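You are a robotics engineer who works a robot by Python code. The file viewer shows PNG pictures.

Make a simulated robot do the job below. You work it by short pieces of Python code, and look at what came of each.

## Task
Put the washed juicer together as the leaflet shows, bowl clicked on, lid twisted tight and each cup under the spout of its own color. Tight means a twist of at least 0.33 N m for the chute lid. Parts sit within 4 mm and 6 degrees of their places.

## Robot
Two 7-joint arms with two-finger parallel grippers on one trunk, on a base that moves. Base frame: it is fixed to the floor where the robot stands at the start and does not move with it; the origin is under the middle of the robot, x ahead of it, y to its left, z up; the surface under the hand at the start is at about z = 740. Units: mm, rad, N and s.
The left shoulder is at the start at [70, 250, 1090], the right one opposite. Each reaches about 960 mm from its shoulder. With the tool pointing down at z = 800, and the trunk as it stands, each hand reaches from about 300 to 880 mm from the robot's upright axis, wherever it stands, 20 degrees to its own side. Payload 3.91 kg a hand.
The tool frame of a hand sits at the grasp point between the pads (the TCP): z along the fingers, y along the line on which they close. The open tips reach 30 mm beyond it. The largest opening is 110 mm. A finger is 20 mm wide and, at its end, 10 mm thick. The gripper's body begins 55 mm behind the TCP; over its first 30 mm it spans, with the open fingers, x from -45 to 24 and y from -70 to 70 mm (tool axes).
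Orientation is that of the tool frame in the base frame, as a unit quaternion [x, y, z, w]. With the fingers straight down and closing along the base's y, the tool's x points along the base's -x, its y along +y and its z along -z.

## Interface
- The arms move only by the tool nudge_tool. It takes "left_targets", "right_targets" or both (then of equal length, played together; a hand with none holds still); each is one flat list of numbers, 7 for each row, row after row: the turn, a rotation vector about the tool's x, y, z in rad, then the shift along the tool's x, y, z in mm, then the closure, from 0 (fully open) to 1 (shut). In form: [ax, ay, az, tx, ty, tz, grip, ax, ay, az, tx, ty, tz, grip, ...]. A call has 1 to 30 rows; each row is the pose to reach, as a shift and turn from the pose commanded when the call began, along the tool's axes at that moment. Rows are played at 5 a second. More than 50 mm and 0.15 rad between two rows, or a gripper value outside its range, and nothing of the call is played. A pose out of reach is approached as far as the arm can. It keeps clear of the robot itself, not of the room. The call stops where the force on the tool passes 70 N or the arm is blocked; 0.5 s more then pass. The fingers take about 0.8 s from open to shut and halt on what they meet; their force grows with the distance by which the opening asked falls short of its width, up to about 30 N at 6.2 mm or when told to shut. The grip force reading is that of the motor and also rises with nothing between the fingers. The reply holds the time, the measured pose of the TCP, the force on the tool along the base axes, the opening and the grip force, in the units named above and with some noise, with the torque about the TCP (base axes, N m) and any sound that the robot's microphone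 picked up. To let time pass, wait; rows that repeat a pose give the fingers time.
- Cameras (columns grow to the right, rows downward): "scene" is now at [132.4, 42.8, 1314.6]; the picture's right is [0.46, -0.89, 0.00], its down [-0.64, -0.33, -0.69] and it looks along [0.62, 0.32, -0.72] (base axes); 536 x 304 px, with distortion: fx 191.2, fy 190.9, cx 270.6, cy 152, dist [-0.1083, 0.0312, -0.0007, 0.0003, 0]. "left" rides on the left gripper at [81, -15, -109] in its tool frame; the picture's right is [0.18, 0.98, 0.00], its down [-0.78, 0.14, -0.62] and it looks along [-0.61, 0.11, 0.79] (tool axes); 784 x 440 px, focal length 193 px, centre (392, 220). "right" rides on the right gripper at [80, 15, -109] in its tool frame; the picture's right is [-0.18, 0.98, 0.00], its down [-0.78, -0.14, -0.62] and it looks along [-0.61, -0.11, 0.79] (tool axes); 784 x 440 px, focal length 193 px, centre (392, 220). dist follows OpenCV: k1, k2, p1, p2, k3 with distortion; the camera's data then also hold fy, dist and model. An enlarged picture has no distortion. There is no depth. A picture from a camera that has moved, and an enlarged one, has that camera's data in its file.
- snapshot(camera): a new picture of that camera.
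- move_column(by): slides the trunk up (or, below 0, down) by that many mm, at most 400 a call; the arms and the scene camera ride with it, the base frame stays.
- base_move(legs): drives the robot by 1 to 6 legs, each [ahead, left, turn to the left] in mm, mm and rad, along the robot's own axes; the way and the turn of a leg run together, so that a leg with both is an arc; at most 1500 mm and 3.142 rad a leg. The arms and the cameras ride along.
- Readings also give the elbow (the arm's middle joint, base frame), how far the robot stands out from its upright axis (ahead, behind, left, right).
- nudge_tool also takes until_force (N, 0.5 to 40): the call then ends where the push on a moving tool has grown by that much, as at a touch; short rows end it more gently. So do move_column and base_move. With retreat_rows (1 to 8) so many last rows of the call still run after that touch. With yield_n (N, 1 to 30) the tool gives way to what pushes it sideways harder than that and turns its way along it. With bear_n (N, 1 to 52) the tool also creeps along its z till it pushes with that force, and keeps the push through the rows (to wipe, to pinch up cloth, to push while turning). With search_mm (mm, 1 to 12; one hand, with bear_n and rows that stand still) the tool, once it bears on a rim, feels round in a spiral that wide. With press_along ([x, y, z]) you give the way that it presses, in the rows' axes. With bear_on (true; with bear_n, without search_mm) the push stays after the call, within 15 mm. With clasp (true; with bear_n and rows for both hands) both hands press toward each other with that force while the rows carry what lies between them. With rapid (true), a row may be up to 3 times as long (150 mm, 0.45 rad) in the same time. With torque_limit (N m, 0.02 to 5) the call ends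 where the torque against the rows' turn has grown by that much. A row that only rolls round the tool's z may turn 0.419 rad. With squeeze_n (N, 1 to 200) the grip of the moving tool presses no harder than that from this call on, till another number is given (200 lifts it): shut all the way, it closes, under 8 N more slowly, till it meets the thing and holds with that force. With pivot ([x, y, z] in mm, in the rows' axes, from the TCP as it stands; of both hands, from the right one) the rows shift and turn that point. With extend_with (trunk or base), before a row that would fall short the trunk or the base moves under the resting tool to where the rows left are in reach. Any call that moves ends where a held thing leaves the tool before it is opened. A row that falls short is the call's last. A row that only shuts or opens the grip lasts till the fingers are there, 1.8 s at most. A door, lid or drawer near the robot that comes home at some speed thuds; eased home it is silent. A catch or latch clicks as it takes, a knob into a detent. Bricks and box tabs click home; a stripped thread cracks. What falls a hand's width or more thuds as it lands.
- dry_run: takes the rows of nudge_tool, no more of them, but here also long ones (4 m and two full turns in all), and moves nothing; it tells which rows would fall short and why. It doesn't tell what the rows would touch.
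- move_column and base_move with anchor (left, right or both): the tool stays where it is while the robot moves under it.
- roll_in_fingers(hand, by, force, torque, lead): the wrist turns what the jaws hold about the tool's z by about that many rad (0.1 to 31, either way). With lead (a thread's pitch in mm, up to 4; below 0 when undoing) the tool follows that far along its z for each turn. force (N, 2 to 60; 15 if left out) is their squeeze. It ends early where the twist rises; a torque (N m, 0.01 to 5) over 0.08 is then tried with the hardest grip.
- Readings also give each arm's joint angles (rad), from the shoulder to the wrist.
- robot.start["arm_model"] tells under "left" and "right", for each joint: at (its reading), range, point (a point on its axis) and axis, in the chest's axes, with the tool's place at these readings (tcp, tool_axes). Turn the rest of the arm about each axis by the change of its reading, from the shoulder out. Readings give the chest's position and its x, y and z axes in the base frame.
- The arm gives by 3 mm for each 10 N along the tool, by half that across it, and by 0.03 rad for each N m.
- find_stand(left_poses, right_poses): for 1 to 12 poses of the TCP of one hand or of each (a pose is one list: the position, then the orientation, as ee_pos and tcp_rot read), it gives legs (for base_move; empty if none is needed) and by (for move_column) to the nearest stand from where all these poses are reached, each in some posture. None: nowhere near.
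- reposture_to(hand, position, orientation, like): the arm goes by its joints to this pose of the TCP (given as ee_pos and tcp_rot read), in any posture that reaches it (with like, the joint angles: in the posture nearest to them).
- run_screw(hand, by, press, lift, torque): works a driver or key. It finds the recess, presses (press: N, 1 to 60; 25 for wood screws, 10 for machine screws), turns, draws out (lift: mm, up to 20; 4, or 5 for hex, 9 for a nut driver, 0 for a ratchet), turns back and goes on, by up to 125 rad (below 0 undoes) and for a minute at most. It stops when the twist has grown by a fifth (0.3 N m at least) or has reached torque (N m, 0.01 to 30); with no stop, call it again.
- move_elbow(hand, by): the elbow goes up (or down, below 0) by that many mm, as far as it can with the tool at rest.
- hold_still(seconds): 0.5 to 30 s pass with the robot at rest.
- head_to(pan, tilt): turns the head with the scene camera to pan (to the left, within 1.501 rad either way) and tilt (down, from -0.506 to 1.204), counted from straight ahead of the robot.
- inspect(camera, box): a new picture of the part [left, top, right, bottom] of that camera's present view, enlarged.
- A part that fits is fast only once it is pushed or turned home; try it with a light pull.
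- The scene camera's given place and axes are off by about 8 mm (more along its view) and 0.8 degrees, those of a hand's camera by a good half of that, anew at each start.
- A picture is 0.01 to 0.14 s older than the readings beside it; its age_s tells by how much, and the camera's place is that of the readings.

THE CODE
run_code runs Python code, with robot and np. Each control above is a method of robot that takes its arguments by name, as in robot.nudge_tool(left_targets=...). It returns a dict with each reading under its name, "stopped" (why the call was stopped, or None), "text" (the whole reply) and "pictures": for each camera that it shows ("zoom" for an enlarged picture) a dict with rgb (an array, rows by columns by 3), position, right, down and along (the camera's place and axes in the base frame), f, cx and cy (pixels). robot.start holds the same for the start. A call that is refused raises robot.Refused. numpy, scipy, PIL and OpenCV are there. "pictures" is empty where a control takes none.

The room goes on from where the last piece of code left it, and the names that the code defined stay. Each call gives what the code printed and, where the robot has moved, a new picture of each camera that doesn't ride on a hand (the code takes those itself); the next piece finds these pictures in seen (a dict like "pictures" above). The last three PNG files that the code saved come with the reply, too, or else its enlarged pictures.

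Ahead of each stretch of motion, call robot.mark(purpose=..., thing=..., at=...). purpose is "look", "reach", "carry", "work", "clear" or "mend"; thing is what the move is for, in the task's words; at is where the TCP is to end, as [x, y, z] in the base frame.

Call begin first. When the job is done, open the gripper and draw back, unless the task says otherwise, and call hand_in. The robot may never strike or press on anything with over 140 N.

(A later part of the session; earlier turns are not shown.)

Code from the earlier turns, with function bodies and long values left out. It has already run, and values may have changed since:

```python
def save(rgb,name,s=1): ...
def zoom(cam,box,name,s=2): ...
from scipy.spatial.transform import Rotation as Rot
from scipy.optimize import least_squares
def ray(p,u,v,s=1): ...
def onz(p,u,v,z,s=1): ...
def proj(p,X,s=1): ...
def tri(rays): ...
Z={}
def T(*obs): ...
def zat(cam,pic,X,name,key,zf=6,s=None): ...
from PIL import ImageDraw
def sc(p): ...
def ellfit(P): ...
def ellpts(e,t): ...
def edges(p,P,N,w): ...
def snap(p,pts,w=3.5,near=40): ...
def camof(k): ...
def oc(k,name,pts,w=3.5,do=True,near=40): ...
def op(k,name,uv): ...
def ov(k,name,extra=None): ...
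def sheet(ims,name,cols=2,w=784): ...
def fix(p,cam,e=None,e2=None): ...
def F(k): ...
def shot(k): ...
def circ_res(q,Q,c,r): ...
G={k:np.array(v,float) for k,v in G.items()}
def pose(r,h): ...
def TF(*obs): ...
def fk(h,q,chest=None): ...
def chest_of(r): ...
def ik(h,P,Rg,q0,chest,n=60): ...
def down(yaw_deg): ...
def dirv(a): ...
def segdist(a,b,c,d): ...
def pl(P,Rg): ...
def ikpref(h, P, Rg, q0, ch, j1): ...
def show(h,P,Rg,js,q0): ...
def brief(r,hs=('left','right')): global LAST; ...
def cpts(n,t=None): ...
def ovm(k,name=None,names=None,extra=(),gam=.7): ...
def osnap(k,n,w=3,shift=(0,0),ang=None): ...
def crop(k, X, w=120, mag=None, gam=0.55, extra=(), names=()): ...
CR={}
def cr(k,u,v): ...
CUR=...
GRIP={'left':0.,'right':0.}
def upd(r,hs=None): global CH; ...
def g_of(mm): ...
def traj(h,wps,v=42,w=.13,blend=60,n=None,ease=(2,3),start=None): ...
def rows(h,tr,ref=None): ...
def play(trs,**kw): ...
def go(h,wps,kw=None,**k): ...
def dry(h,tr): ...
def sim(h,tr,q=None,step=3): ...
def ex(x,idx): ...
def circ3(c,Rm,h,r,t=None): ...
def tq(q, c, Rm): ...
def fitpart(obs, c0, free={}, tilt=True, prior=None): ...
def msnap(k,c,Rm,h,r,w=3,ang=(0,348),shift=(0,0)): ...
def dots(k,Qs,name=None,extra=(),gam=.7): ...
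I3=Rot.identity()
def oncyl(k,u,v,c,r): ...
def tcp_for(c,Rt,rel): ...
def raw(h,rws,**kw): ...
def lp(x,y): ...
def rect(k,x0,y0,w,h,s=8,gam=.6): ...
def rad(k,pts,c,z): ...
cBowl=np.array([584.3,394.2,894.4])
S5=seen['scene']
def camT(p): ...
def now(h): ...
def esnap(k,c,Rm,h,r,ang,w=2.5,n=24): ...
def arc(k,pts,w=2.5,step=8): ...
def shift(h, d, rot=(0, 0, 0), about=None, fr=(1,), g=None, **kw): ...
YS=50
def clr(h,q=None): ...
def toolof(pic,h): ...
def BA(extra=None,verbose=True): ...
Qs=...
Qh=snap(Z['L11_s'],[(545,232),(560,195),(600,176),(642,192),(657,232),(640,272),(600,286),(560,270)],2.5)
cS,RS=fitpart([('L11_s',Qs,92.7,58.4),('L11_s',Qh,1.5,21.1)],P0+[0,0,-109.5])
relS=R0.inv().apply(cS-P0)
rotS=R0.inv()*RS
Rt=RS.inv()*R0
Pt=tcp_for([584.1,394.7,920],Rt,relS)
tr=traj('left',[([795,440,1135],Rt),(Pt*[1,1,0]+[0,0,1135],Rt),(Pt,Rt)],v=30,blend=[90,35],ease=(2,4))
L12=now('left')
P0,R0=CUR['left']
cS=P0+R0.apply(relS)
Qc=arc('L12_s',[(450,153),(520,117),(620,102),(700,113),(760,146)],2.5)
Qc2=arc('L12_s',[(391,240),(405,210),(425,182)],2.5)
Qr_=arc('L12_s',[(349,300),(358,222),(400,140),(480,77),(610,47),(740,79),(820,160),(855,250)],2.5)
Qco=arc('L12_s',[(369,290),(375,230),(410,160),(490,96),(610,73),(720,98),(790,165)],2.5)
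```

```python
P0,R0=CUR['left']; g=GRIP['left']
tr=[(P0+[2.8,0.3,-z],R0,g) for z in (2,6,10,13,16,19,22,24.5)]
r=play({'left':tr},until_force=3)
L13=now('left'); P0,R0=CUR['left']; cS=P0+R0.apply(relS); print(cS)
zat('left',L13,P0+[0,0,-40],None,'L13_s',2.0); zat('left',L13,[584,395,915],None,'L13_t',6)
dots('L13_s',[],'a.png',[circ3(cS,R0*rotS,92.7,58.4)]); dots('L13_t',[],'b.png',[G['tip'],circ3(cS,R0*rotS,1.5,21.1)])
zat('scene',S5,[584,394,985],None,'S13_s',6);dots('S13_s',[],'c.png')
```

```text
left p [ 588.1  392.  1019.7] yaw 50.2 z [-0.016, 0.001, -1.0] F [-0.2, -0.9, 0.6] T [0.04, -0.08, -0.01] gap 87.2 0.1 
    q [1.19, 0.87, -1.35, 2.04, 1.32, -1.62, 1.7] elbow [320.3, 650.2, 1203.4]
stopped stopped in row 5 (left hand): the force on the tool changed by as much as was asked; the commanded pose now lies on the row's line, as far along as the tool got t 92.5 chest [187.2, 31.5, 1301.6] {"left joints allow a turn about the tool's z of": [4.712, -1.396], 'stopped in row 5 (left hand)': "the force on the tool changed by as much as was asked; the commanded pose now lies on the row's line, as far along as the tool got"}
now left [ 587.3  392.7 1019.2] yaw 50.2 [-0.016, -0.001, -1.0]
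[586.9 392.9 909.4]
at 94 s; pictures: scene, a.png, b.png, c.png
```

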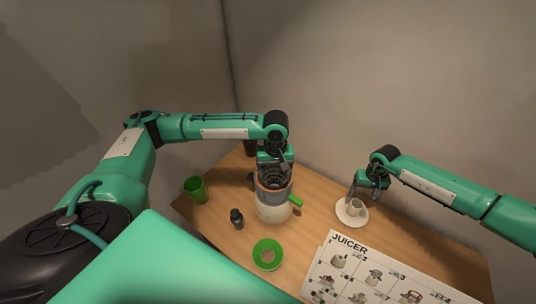

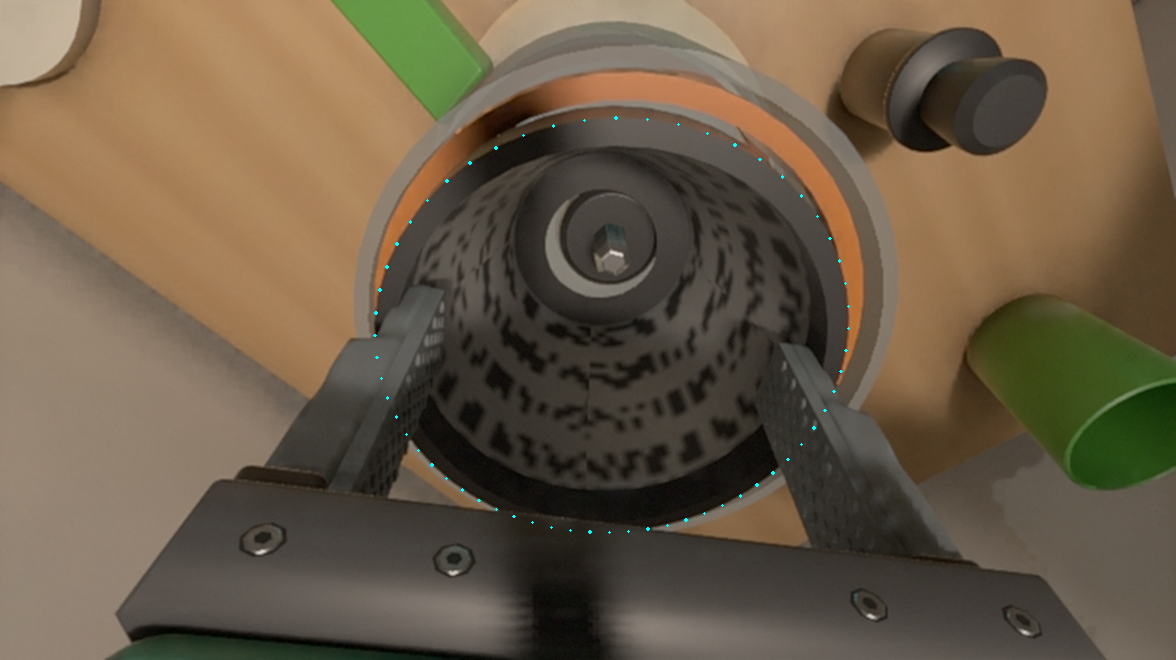

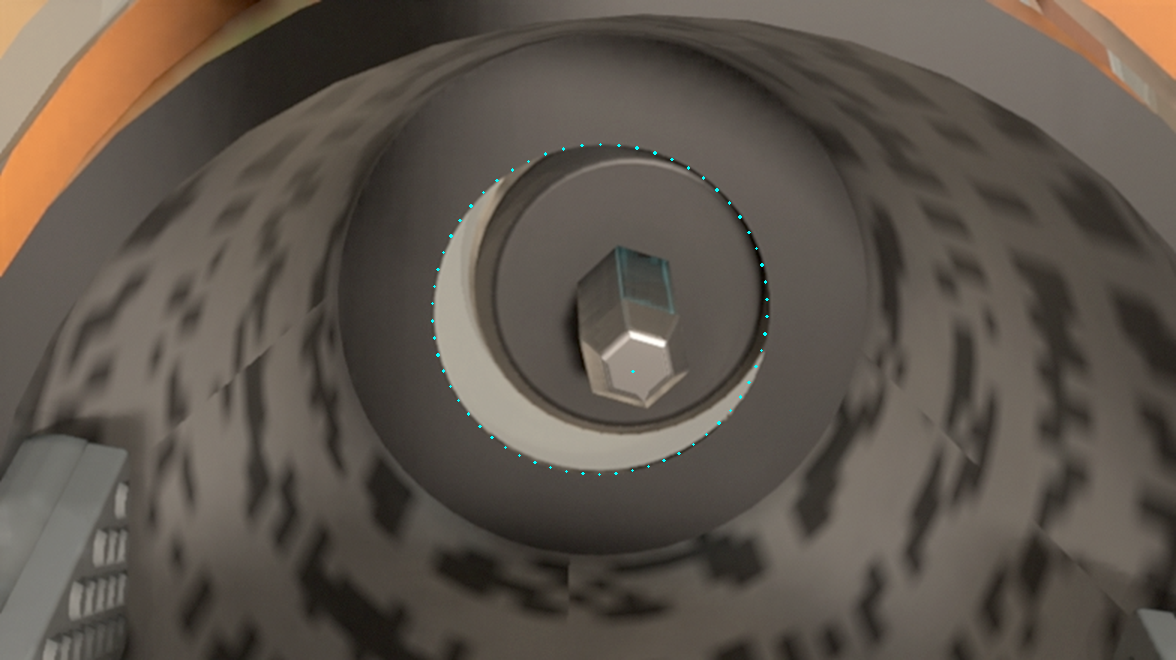

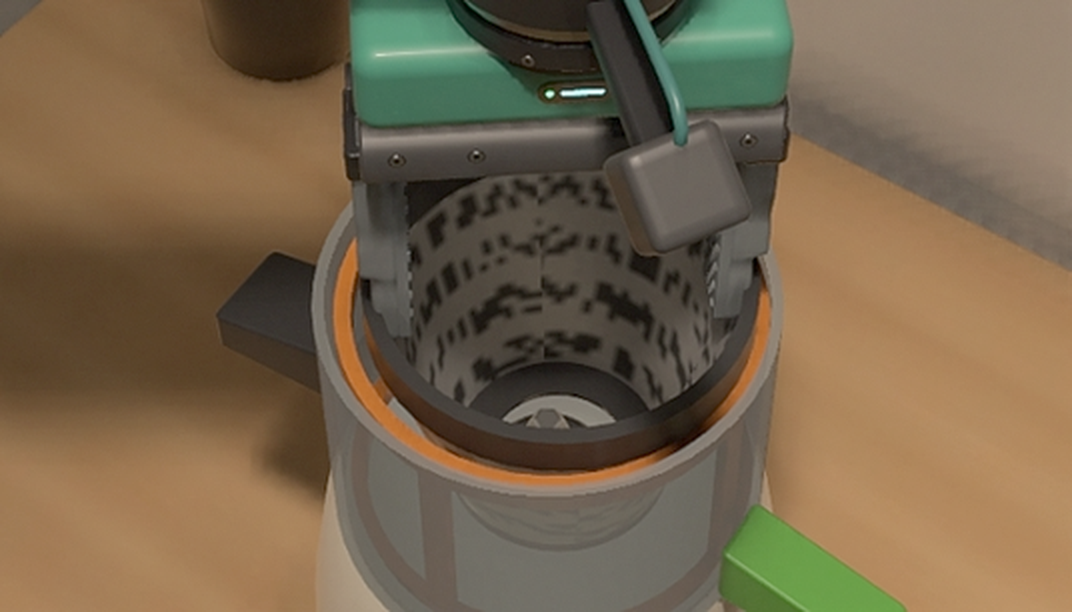

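```python
P0,R0=CUR['left']; g=GRIP['left']
tr=[(P0+np.array([-3.0,1.6,0])*s,R0,g) for s in (.25,.5,.75,1,1,1,1,1)]
r=play({'left':tr},bear_n=2.5)
L14=now('left'); P0,R0=CUR['left']; cS=P0+R0.apply(relS); print(cS)
zat('left',L14,P0+[0,0,-40],None,'L14_s',2.0); zat('left',L14,[584,395,915],None,'L14_t',6)
dots('L14_s',[],'a.png',[circ3(cS,R0*rotS,92.7,58.4)]); dots('L14_t',[],'b.png',[G['tip'],circ3(cS,R0*rotS,1.5,21.1)])
zat('scene',S5,[584,394,985],None,'S14_s',6);dots('S14_s',[],'c.png')
```

```text
left p [ 585.   393.4 1011.5] yaw 50.3 z [-0.019, 0.002, -1.0] F [-0.2, -0.1, 0.0] T [0.01, 0.02, 0.02] gap 87.2 0.0 
    q [1.17, 0.88, -1.36, 2.04, 1.31, -1.61, 1.69] elbow [315.9, 650.0, 1199.8]
stopped None t 97.5 chest [187.3, 31.7, 1301.6] {'left_mean force': [0.16, -0.06, -1.1], 'right_mean force': [0.08, 0.22, -0.31], "left joints allow a turn about the tool's z of": [4.712, -1.396]}
now left [ 585.3  395.6 1011.4] yaw 50.4 [-0.019, -0.001, -1.0]
[584.5 395.8 901.6]
at 98 s; pictures: scene, a.png, b.png, c.png
```

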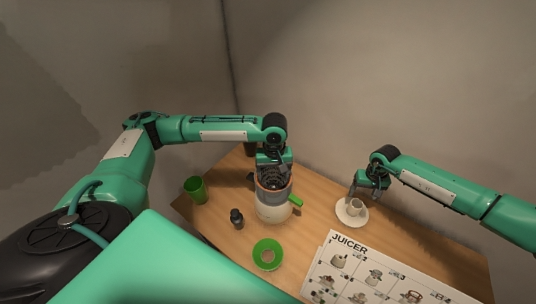

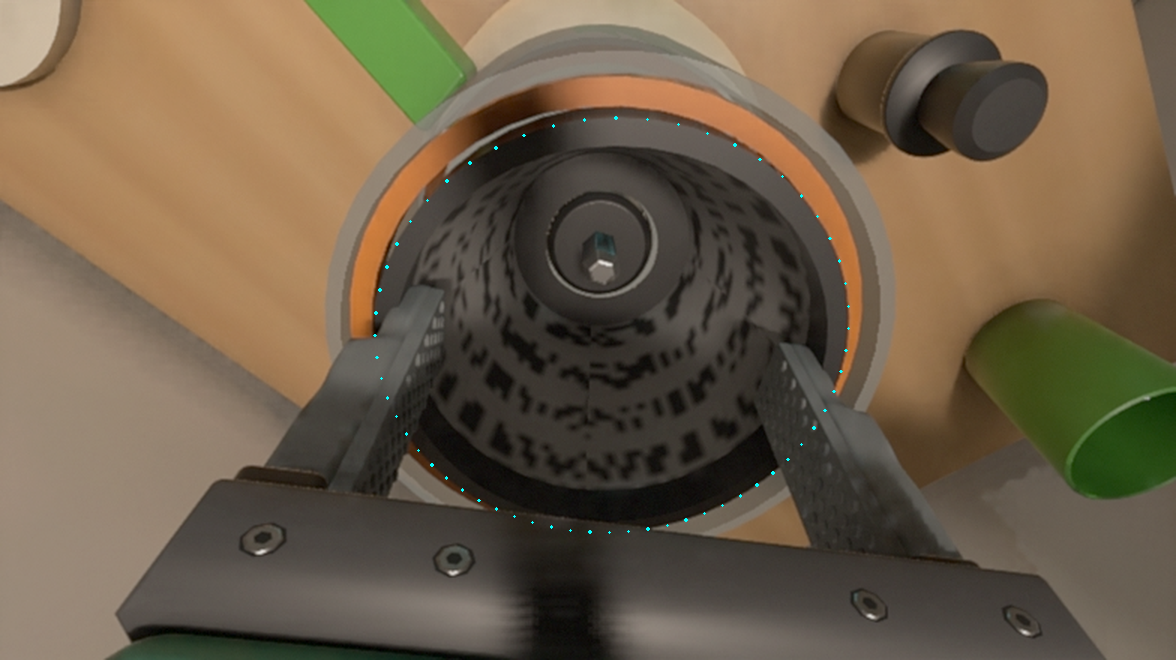

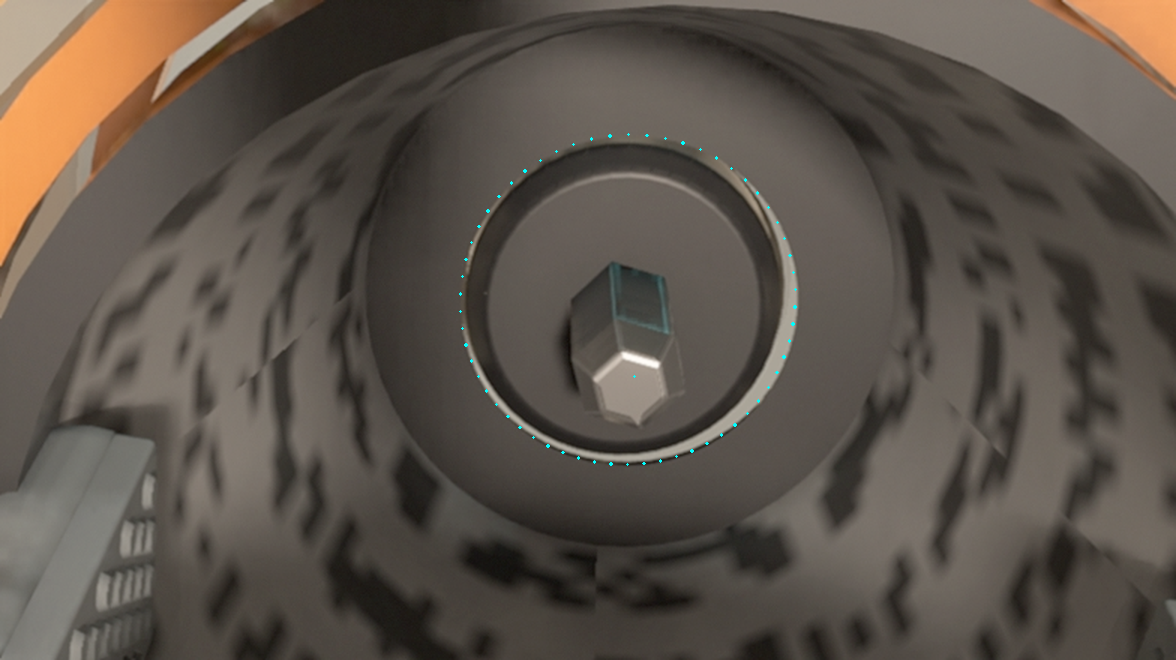

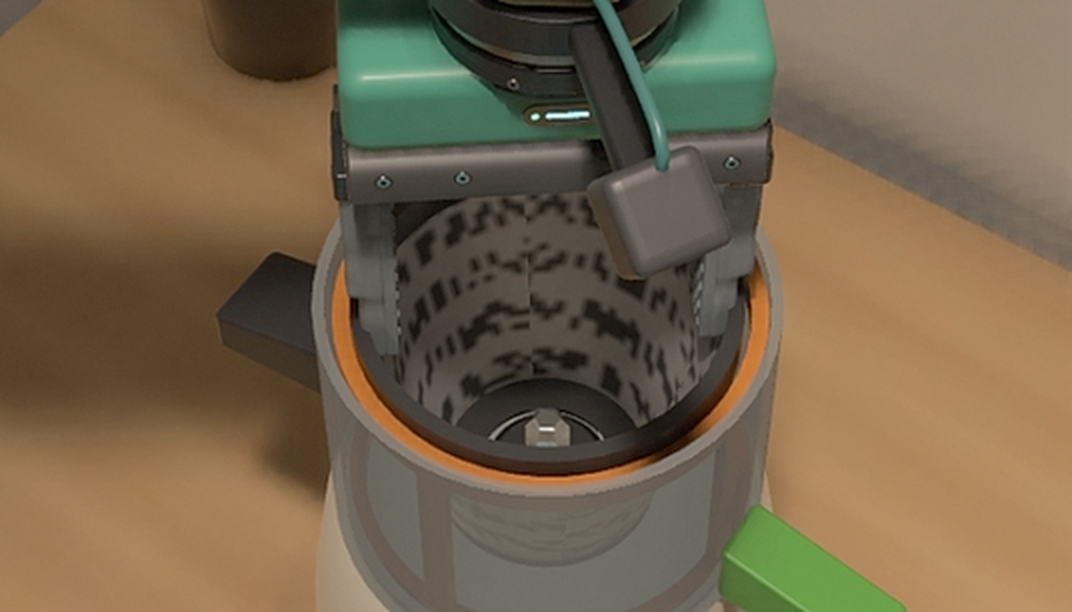

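```python
P0,R0=CUR['left']; g=GRIP['left']
r=play({'left':[(P0+[0,0,-z],R0,g) for z in (2,4,6,7.5)]},until_force=3)
L15=now('left'); P0,R0=CUR['left']; cS=P0+R0.apply(relS); print(cS)
zat('left',L15,[584,395,915],None,'L15_t',6); dots('L15_t',[],'b.png',[G['tip'],circ3(cS,R0*rotS,1.5,21.1)])
zat('scene',S5,[584,394,985],None,'S15_s',6);dots('S15_s',[],'c.png')
```

```text
left p [ 585.3  395.2 1009.3] yaw 50.3 z [-0.019, 0.002, -1.0] F [0.7, -0.4, 0.1] T [0.02, -0.05, -0.01] gap 87.2 0.0 
    q [1.17, 0.88, -1.36, 2.04, 1.31, -1.6, 1.69] elbow [315.3, 647.4, 1197.5]
stopped stopped in row 4 (left hand): the force on the tool changed by as much as was asked; the commanded pose now lies on the row's line, as far along as the tool got t 101.5 chest [187.2, 31.6, 1301.6] {"left joints allow a turn about the tool's z of": [4.712, -1.396], 'stopped in row 4 (left hand)': "the force on the tool changed by as much as was asked; the commanded pose now lies on the row's line, as far along as the tool got"}
now left [ 584.4  393.2 1009.5] yaw 50.3 [-0.017, -0.001, -1.0]
[583.8 393.4 899.7]
at 102 s; pictures: scene, b.png, c.png
```

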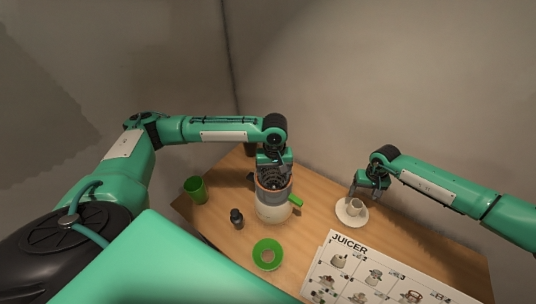

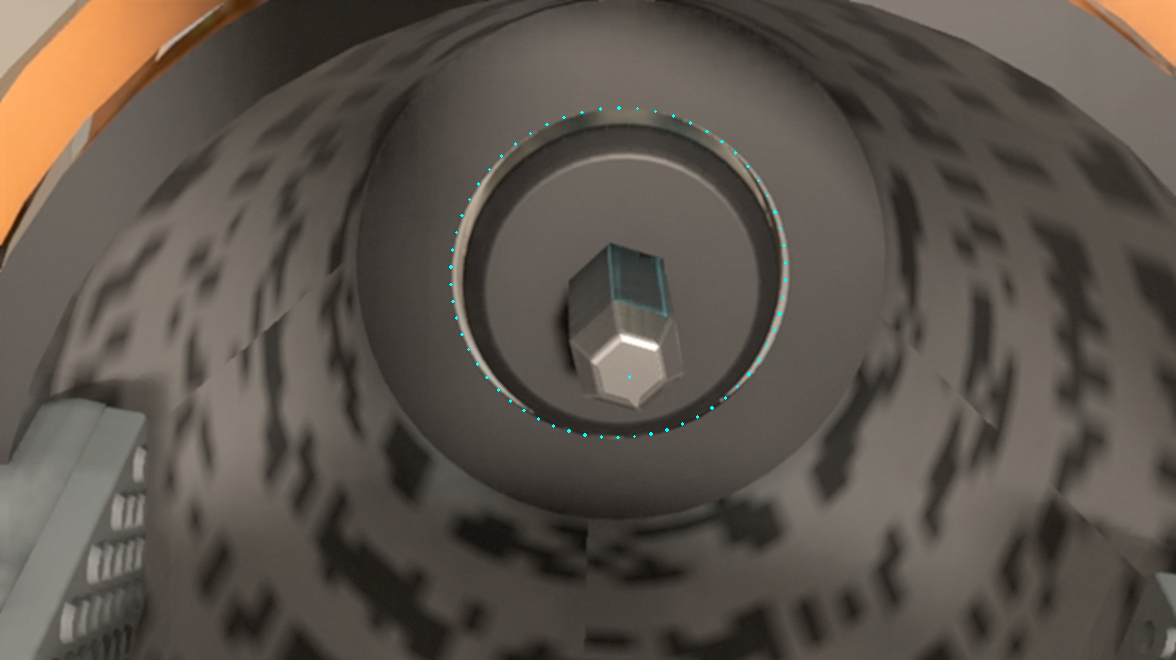

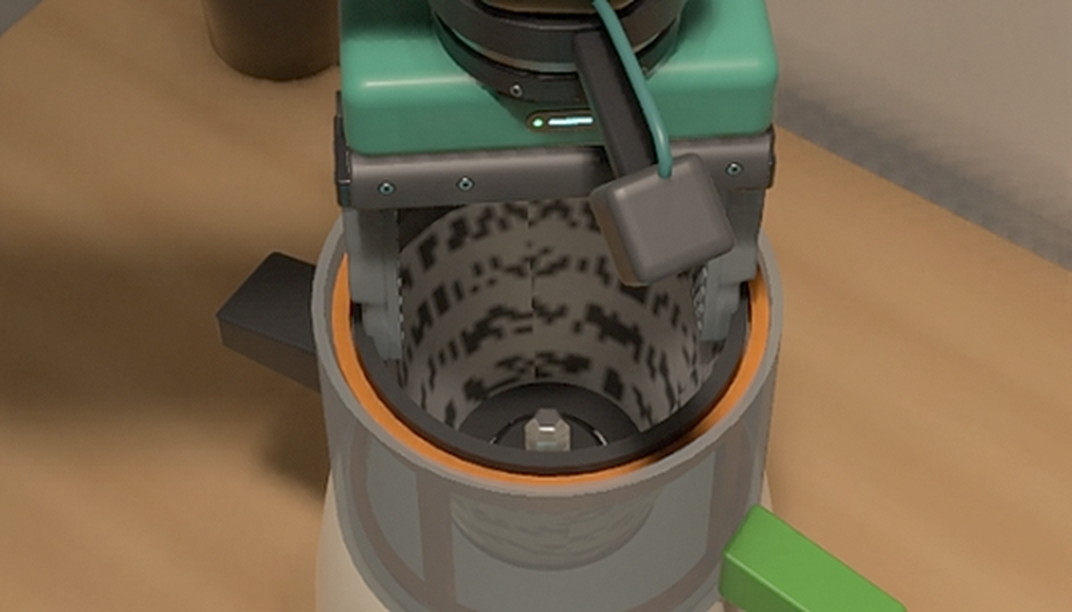

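```python
vs=[onz(F('L15_t'),u,v,928.1,1.5)[:2] for u,v in [(623,336),(659,342),(666,380),(638,406),(602,394),(591,361)]]; cv=np.mean(vs,0)
an=np.array([np.degrees(np.arctan2(*(v-cv)[::-1])) for v in vs]); print(an,an%60,np.degrees(np.angle(np.mean(np.exp(1j*np.radians(an*6)))))/6%60,[np.linalg.norm(v-cv).round(1) for v in vs])
def big(k,X,w,name=None,mag=None):
    im,m=crop(k,X,w,mag,gam=.6); CR[k]=m; return im
ag=np.r_[G['aug'],790]
ims=[big('S1_aug',ag,140),big('R1_aug',ag,280),big('L1_aug',ag,186),big('L3',ag+[0,0,10],280)]
sheet(ims,'a.png',2,560); print([CR[k] for k in ('S1_aug','R1_aug','L1_aug','L3')])
im=rect('S3_l3',40,148,36,36,s=24); im.save('b.png')
```

```text
[-108.4 -164.5  133.6   73.    12.2  -44.1] [11.6 15.5 13.6 13.  12.2 15.9] 13.664596483529898 [np.float64(4.1), np.float64(4.6), np.float64(4.3), np.float64(4.5), np.float64(4.3), np.float64(4.6)]
[(278, 87, 4), (115, 44, 2), (231, 59, 3), (-22, 21, 2)]
at 102 s; pictures: a.png, b.png
```

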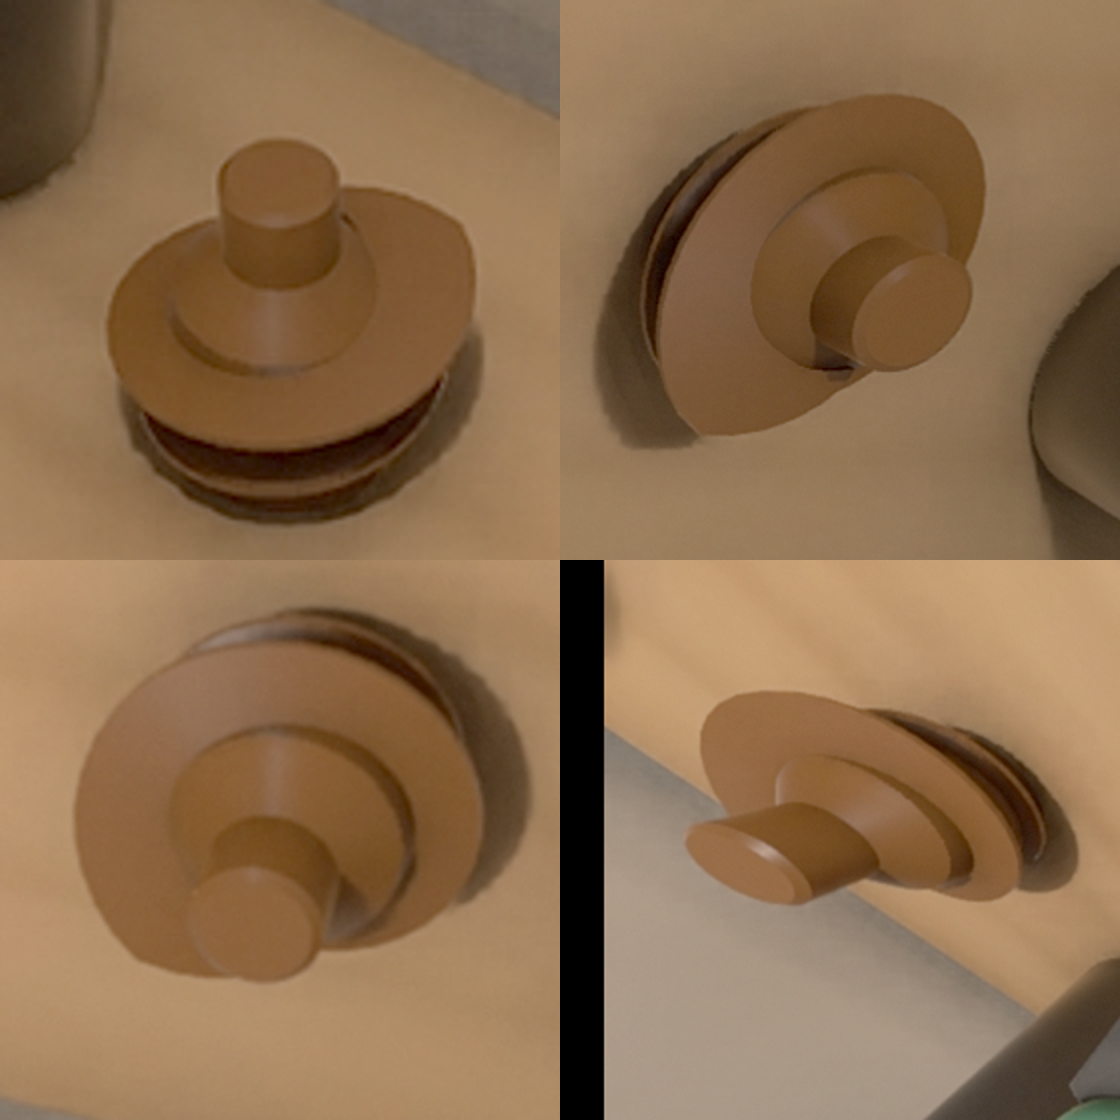

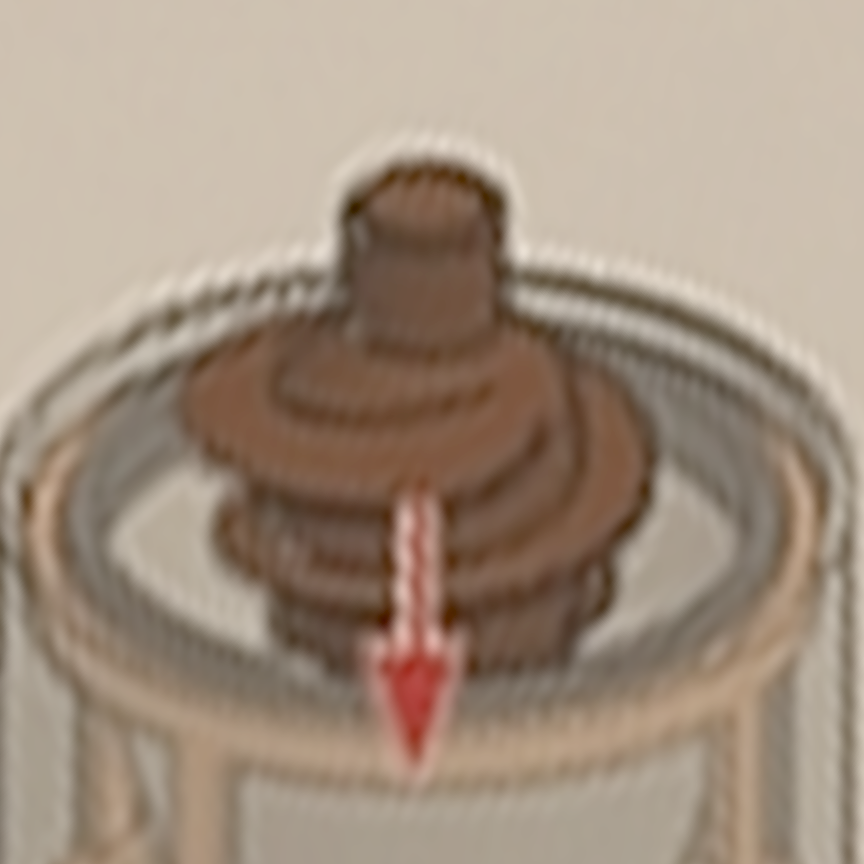

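```python
Xc,e=tri([cr('S1_aug',468,228),cr('R1_aug',700,433),cr('L1_aug',135,957)]); d=Xc[:2]-G['aug']; print(Xc,e,np.hypot(*d),np.degrees(np.arctan2(d[1],d[0])))
E={'S1_aug':[(190,225),(130,270),(108,325),(130,390),(200,432),(290,441),(380,412),(450,350),(475,290),(468,228),(430,200),(385,189),(345,187)],
'R1_aug':[(975,245),(985,185),(960,122),(895,95),(820,108),(740,165),(685,235),(662,320),(672,395),(700,433),(750,429),(800,408),(850,380)],
'L1_aug':[(330,949),(400,935),(460,885),(483,815),(455,735),(385,672),(280,641),(180,660),(110,725),(76,810),(90,890),(135,957),(175,972),(215,976)]}
def flight(x,th):
    thc,zc,rc,p,k,tp,pw=x; dth=th-thc
    r=rc+k*dth/360; r=np.where(dth>0,24+(r-24)*np.clip(1-dth/tp,0,1)**pw,r); return np.c_[r*np.cos(np.radians(th)),r*np.sin(np.radians(th)),zc+p*dth/360]
def res(x):
    out=[]; th=x[0]+np.linspace(-340,x[5],900); X=flight(x,th)+np.r_[G['aug'],0]
    for k,pts in E.items():
        l,t,m=CR[k]; P=(proj(F(k),X)-[l,t])*m
        for u,v in pts: out.append(np.min(np.linalg.norm(P-[u%560,v%560],axis=1)))
    return np.array(out)
s=least_squares(res,[np.degrees(np.arctan2(d[1],d[0])),Xc[2],np.hypot(*d),25,8,60,1],loss='soft_l1',f_scale=2,diff_step=1e-3,x_scale=[10,2,1,3,2,10,.2]); xf=s.x; print(xf.round(2).tolist(),np.abs(s.fun).mean())
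base=rect('S3_l3',40,148,36,36,s=24); ims=[]
sc_=(835-14)/2/64.7; el=np.radians(32)
for thc in (185,200,215,230):
    x=xf.copy(); x[0]=thc; X=flight(x,thc+np.linspace(-480,x[5],160)); X[:,2]-=821.7
    rgt=dirv(305); vw=dirv(215)
    u=422+sc_*(X@rgt); v=208+sc_*((X@vw)*np.sin(el)-X[:,2]*np.cos(el))
    im=base.copy(); dd=ImageDraw.Draw(im)
    for a,b in zip(u,v): dd.ellipse([a-2,b-2,a+2,b+2],fill=(0,255,255))
    ims.append(im.crop((130,130,730,730)))
sheet(ims,'a.png',2,600)
```

```text
[768.9 584.3 791.1] [0.6, 0.4, 0.3] 42.28375515346994 -23.31437133182492
[-22.29, 790.82, 41.97, 23.11, 5.7, 55.37, 1.07] 2.0993567997661797
at 102 s; pictures: a.png
```

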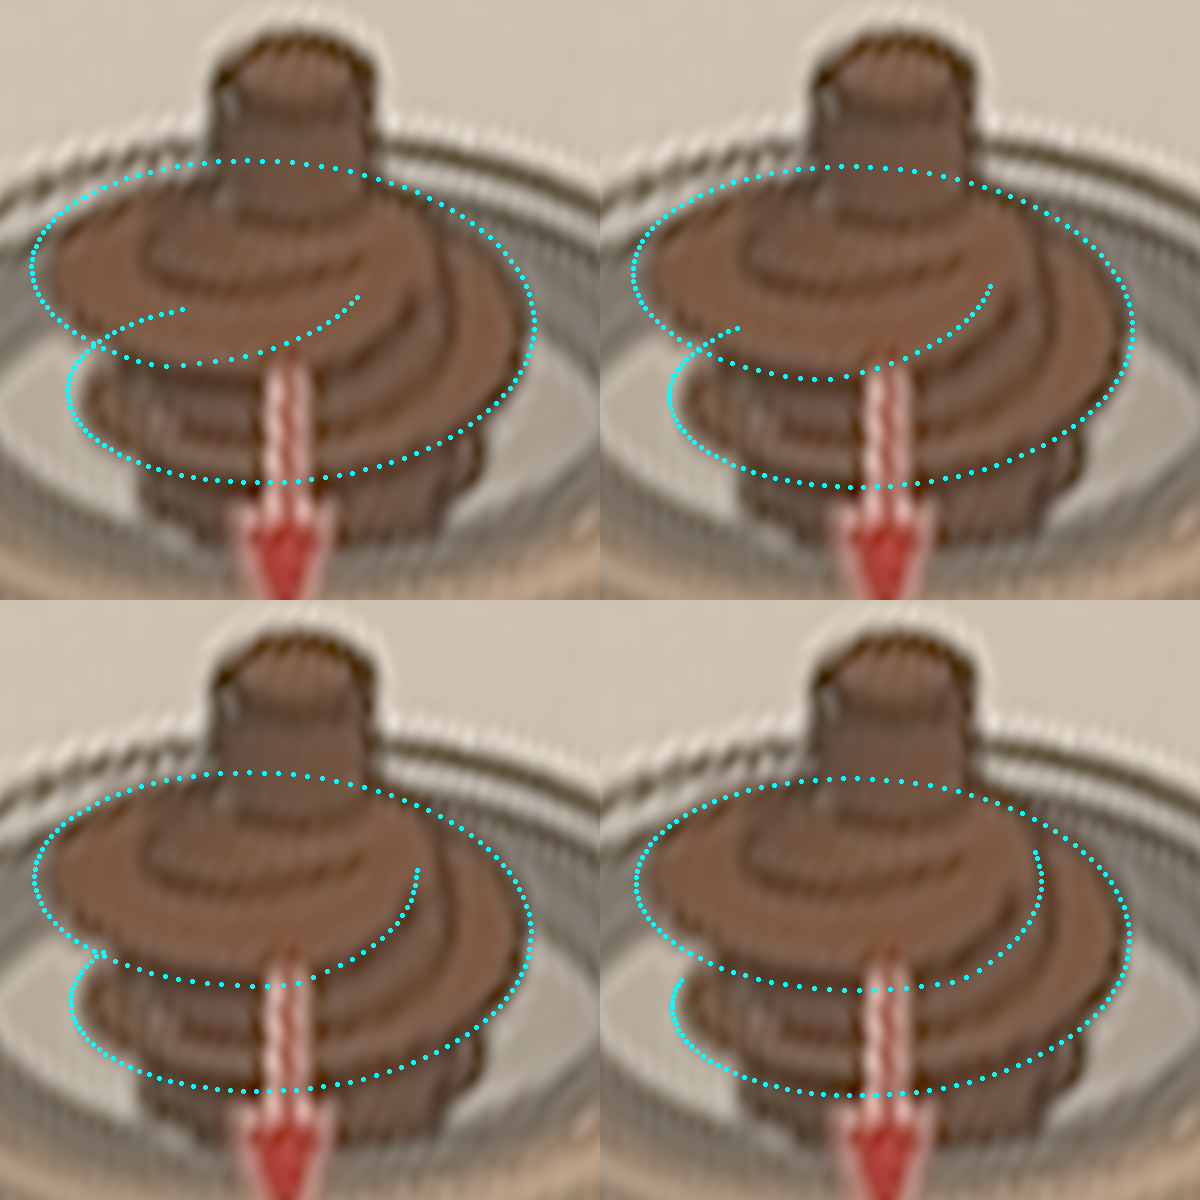

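```python
ag=np.r_[G['aug'],0]; YA=110
P0,R0=CUR['left']
robot.mark(purpose='clear',thing='sieve',at=[585,395,1065])
tr=[(P0,R0,g_of(60))]; GRIP['left']=g_of(60)
tr+=traj('left',[(P0+[0,0,62],down(52)),(ag+[0,0,1050],down(95)),(ag+[0,0,885],down(YA))],v=34,blend=[28,80])
dry('left',tr); q=sim('left',tr); print(clr('left',q))
robot.mark(purpose='reach',thing='auger',at=[730.1,601,834])
r=play({'left':tr}); print(clr('left'))
L16=now('left'); Z['L16']=L16; ovm('L16','a.png',['aug.top','kcup.top'])
zat('left',L16,[730,601,800],None,'L16_a',4); dots('L16_a',[],'b.png',[cpts('aug.top')[::3],flight(xf,xf[0]+np.linspace(-300,xf[5],100))+ag])
zat('scene',S5,[584,394,975],None,'S16_s',5.5);dots('S16_s',[],'c.png',[circ3([584.1,394.7,899.5],I3,92.7,58.4),circ3([584.1,394.7,899.5],I3,89.1,64.7)])
```

```text
18 rows; every row is in reach
0 [ 584.4  393.2 1009.5] 0.0 [1.17, 0.88, -1.36, 2.03, 1.31, -1.6, 1.68] [ 317.3  646.8 1199.2] v 580 leaf 323
3 [ 592.1  404.2 1067.7] 0.0 [1.25, 0.89, -1.3, 2.04, 1.4, -1.67, 1.7] [ 319.1  652.2 1223.5] v 585 leaf 369
6 [ 640.1  472.7 1063.2] 0.0 [1.26, 0.9, -1.28, 1.82, 1.39, -1.65, 1.76] [ 317.7  653.3 1226. ] v 586 leaf 425
9 [ 694.4  550.1 1054.2] 0.0 [1.27, 0.85, -1.27, 1.52, 1.37, -1.63, 1.8] [ 336.7  645.1 1225.9] v 575 leaf 494
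12 [728.6 598.9 996.5] 0.0 [1.22, 0.77, -1.28, 1.25, 1.32, -1.53, 1.88] [ 359.7  628.4 1205.5] v 554 leaf 509
15 [730.1 601.  908.9] 0.0 [1.12, 0.71, -1.3, 1.13, 1.28, -1.4, 1.96] [ 366.4  612.  1169.2] v 537 leaf 483
17 [730.1 601.  885. ] 0.0 [1.09, 0.69, -1.31, 1.09, 1.27, -1.36, 1.99] [ 369.2  606.  1159. ] v 530 leaf 477
176
left p [730.8 601.  884.1] yaw 109.5 z [0.003, 0.008, -1.0] F [0.0, 0.5, 0.1] T [0.01, 0.01, 0.01] gap 60.2 0.1 
    q [1.1, 0.7, -1.31, 1.12, 1.26, -1.36, 2.0] elbow [364.7, 608.2, 1156.2]
stopped None t 107.0 chest [187.3, 31.8, 1298.8] {"left joints allow a turn about the tool's z of": [4.887, -1.047]}
176
now left [731.3 603.2 885.1] yaw 109.7 [0.005, 0.007, -1.0]
at 107 s; pictures: scene, a.png, b.png, c.png
```

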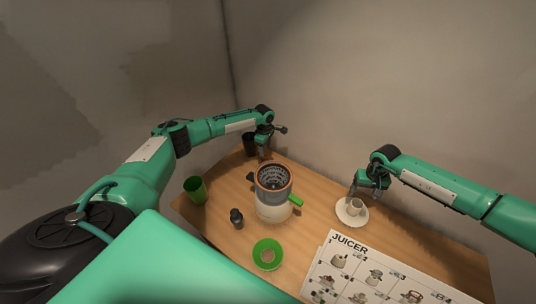

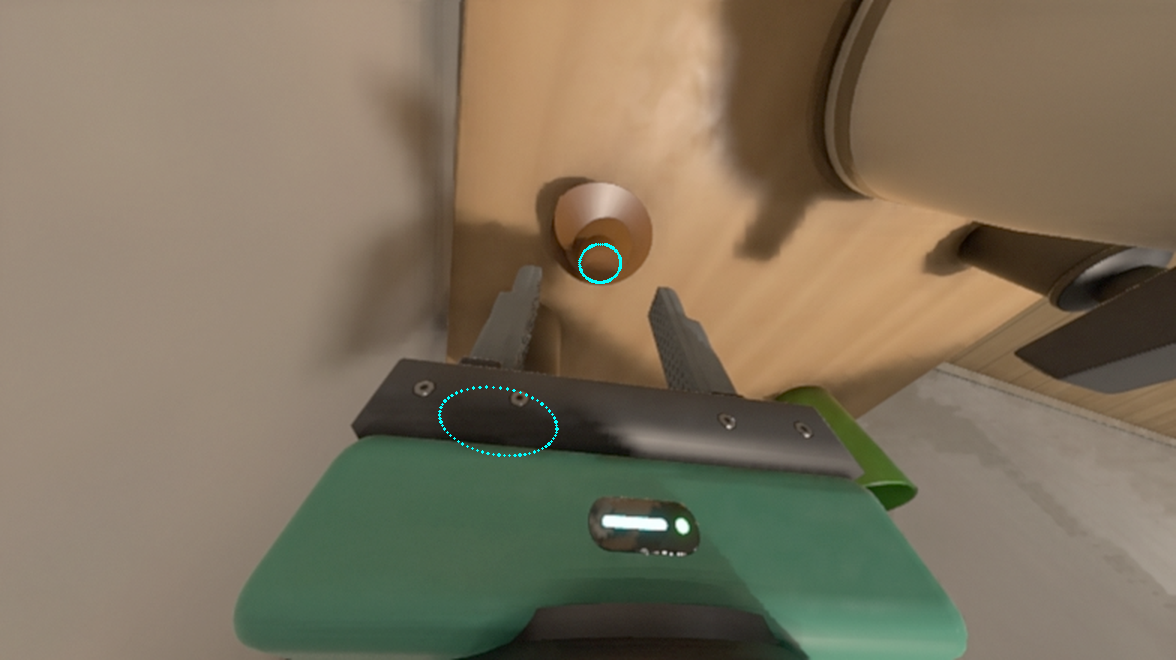

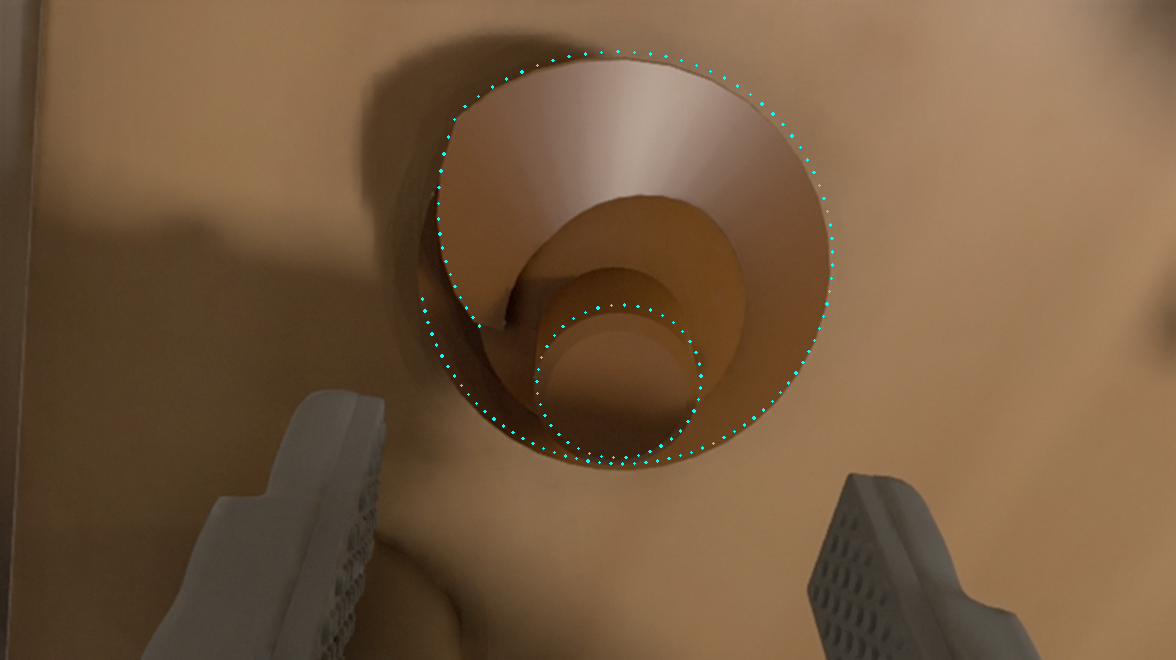

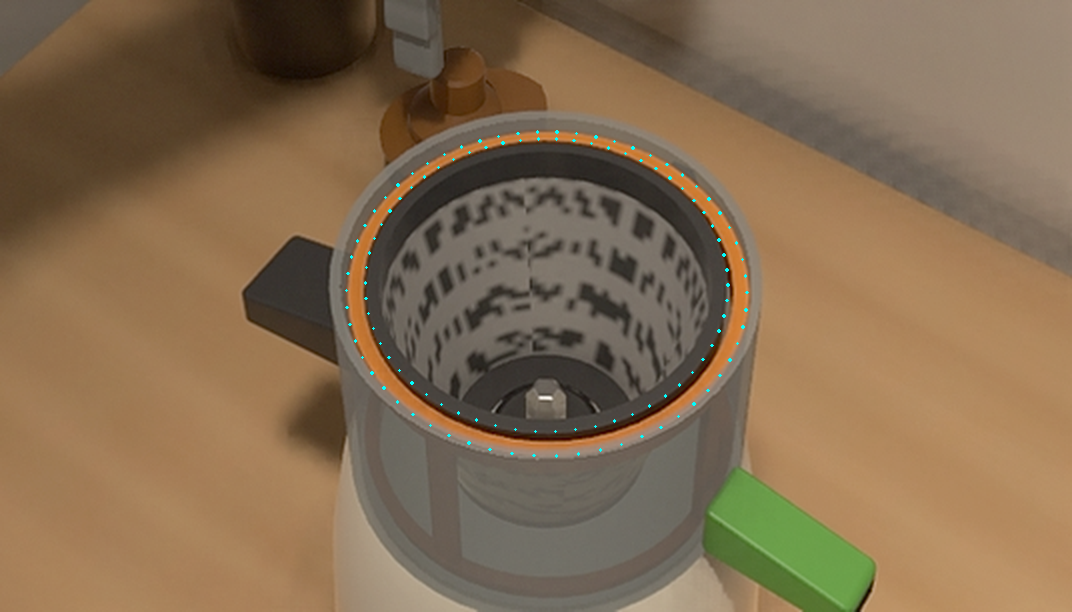

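```python
P0,R0=CUR['left']
Qr=Rot.from_rotvec([-0.004,0.002,0.003]); d=np.array([-1.4,-1.0,-50.5])
tr=[(P0+d*s,Qr*R0,g_of(g)) for s,g in ((.2,55),(.55,48),(.85,42),(1,40))]+[(P0+d,Qr*R0,1.0)]
r=play({'left':tr})
L17=now('left'); zat('left',L17,[730,601,800],None,'L17_a',3.5); dots('L17_a',[],'b.png',[cpts('aug.top')[::3],flight(xf,xf[0]+np.linspace(-300,xf[5],100))+ag])
```

```text
left p [729.2 600.  835.5] yaw 110.0 z [-0.004, -0.002, -1.0] F [-0.2, -0.7, 0.5] T [-0.04, 0.04, -0.03] gap 24.7 30.2 
    q [1.04, 0.65, -1.31, 1.03, 1.25, -1.3, 1.96] elbow [370.1, 594.7, 1135.4]
stopped None t 108.7 chest [187.4, 31.9, 1298.8] {"left joints allow a turn about the tool's z of": [4.887, -1.047]}
now left [728.7 600.5 835.3] yaw 110.0 [-0.002, -0.001, -1.0]
at 109 s; pictures: scene, b.png
```

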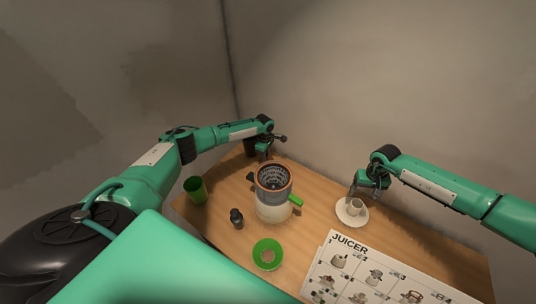

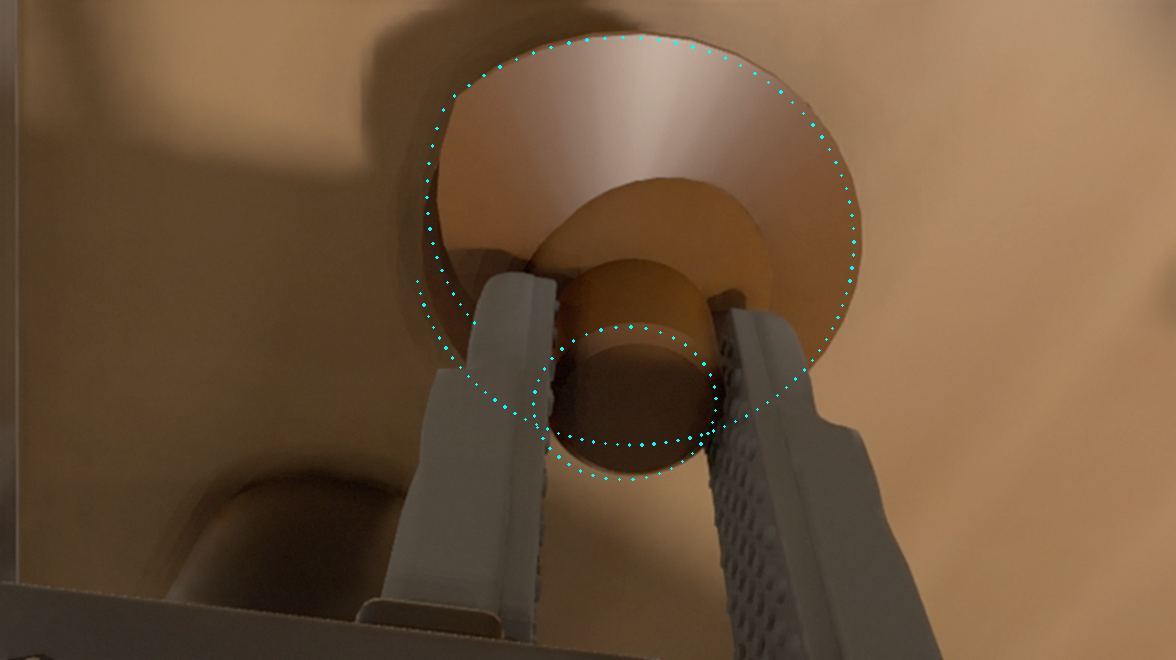

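```python
robot.mark(purpose='carry',thing='auger',at=[584.1,394.7,998])
P0,R0=CUR['left']; relA=R0.inv().apply(np.array([729.0,600.0,740.5])-P0); print(relA)
Rt=down(0); Pt=tcp_for([584.1,394.7,934],Rt,relA)
tr=traj('left',[([725,595,1120],down(75)),(Pt*[1,1,0]+[0,0,1120],down(4)),(Pt,Rt)],v=32,blend=[100,30],ease=(3,4))
dry('left',tr); print([ (p+Rm.apply(relA)).round(0).tolist() for p,Rm,_ in tr])
r=play({'left':tr})
L18=now('left'); P0,R0=CUR['left']; cA=P0+R0.apply(relA); print(cA)
def augpts(c,Rm=I3,th=227.6):
    x=xf.copy(); x[0]=th; X=flight(x,th+np.linspace(-300,x[5],100)); X[:,2]-=740.5; return [c+Rm.apply(X),circ3(c,Rm,81,13,np.linspace(0,6.28,30))]
zat('left',L18,P0+[0,0,-45],None,'L18_a',2.0); dots('L18_a',[],'a.png',augpts(cA)+[circ3([584.1,394.7,894.4],I3,98.5,69.5)])
zat('scene',S5,[584,394,985],None,'S18_a',6);dots('S18_a',[],'c.png',augpts(cA)+[circ3([584.1,394.7,894.4],I3,98.5,69.5)])
```

```text
[ 0.6 -0.3 94.8]
25 rows; every row is in reach
[[729.0, 600.0, 748.0], [729.0, 600.0, 764.0], [728.0, 599.0, 787.0], [728.0, 598.0, 817.0], [728.0, 598.0, 848.0], [727.0, 597.0, 879.0], [727.0, 597.0, 910.0], [726.0, 596.0, 940.0], [722.0, 590.0, 970.0], [713.0, 577.0, 997.0], [705.0, 566.0, 1009.0], [695.0, 551.0, 1018.0], [682.0, 534.0, 1023.0], [668.0, 513.0, 1025.0], [654.0, 493.0, 1025.0], [639.0, 473.0, 1025.0], [625.0, 453.0, 1025.0], [611.0, 433.0, 1025.0], [599.0, 416.0, 1025.0], [592.0, 405.0, 1022.0], [584.0, 395.0, 996.0], [584.0, 395.0, 971.0], [584.0, 395.0, 952.0], [584.0, 395.0, 940.0], [584.0, 395.0, 934.0]]
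left p [729.2 600.4 975.3] yaw 92.9 z [0.007, 0.004, -1.0] F [1.1, -0.7, 0.0] T [0.0, -0.03, 0.0] gap 0.0 22.0 
    q [1.2, 0.77, -1.29, 1.26, 1.31, -1.5, 1.76] elbow [352.8, 630.1, 1198.8]
stopped stopped in row 8 (left hand): the held thing left the tool; the commanded pose is now the measured one t 110.6 chest [188.8, 31.2, 1300.5] {"left joints allow a turn about the tool's z of": [4.712, -1.222], 'stopped in row 8 (left hand)': 'the held thing left the tool; the commanded pose is now the measured one'}
now left [729.3 600.7 975. ] yaw 92.9 [0.008, 0.002, -1.0]
[730.4 600.3 880.2]
at 111 s; pictures: scene, a.png, c.png
```

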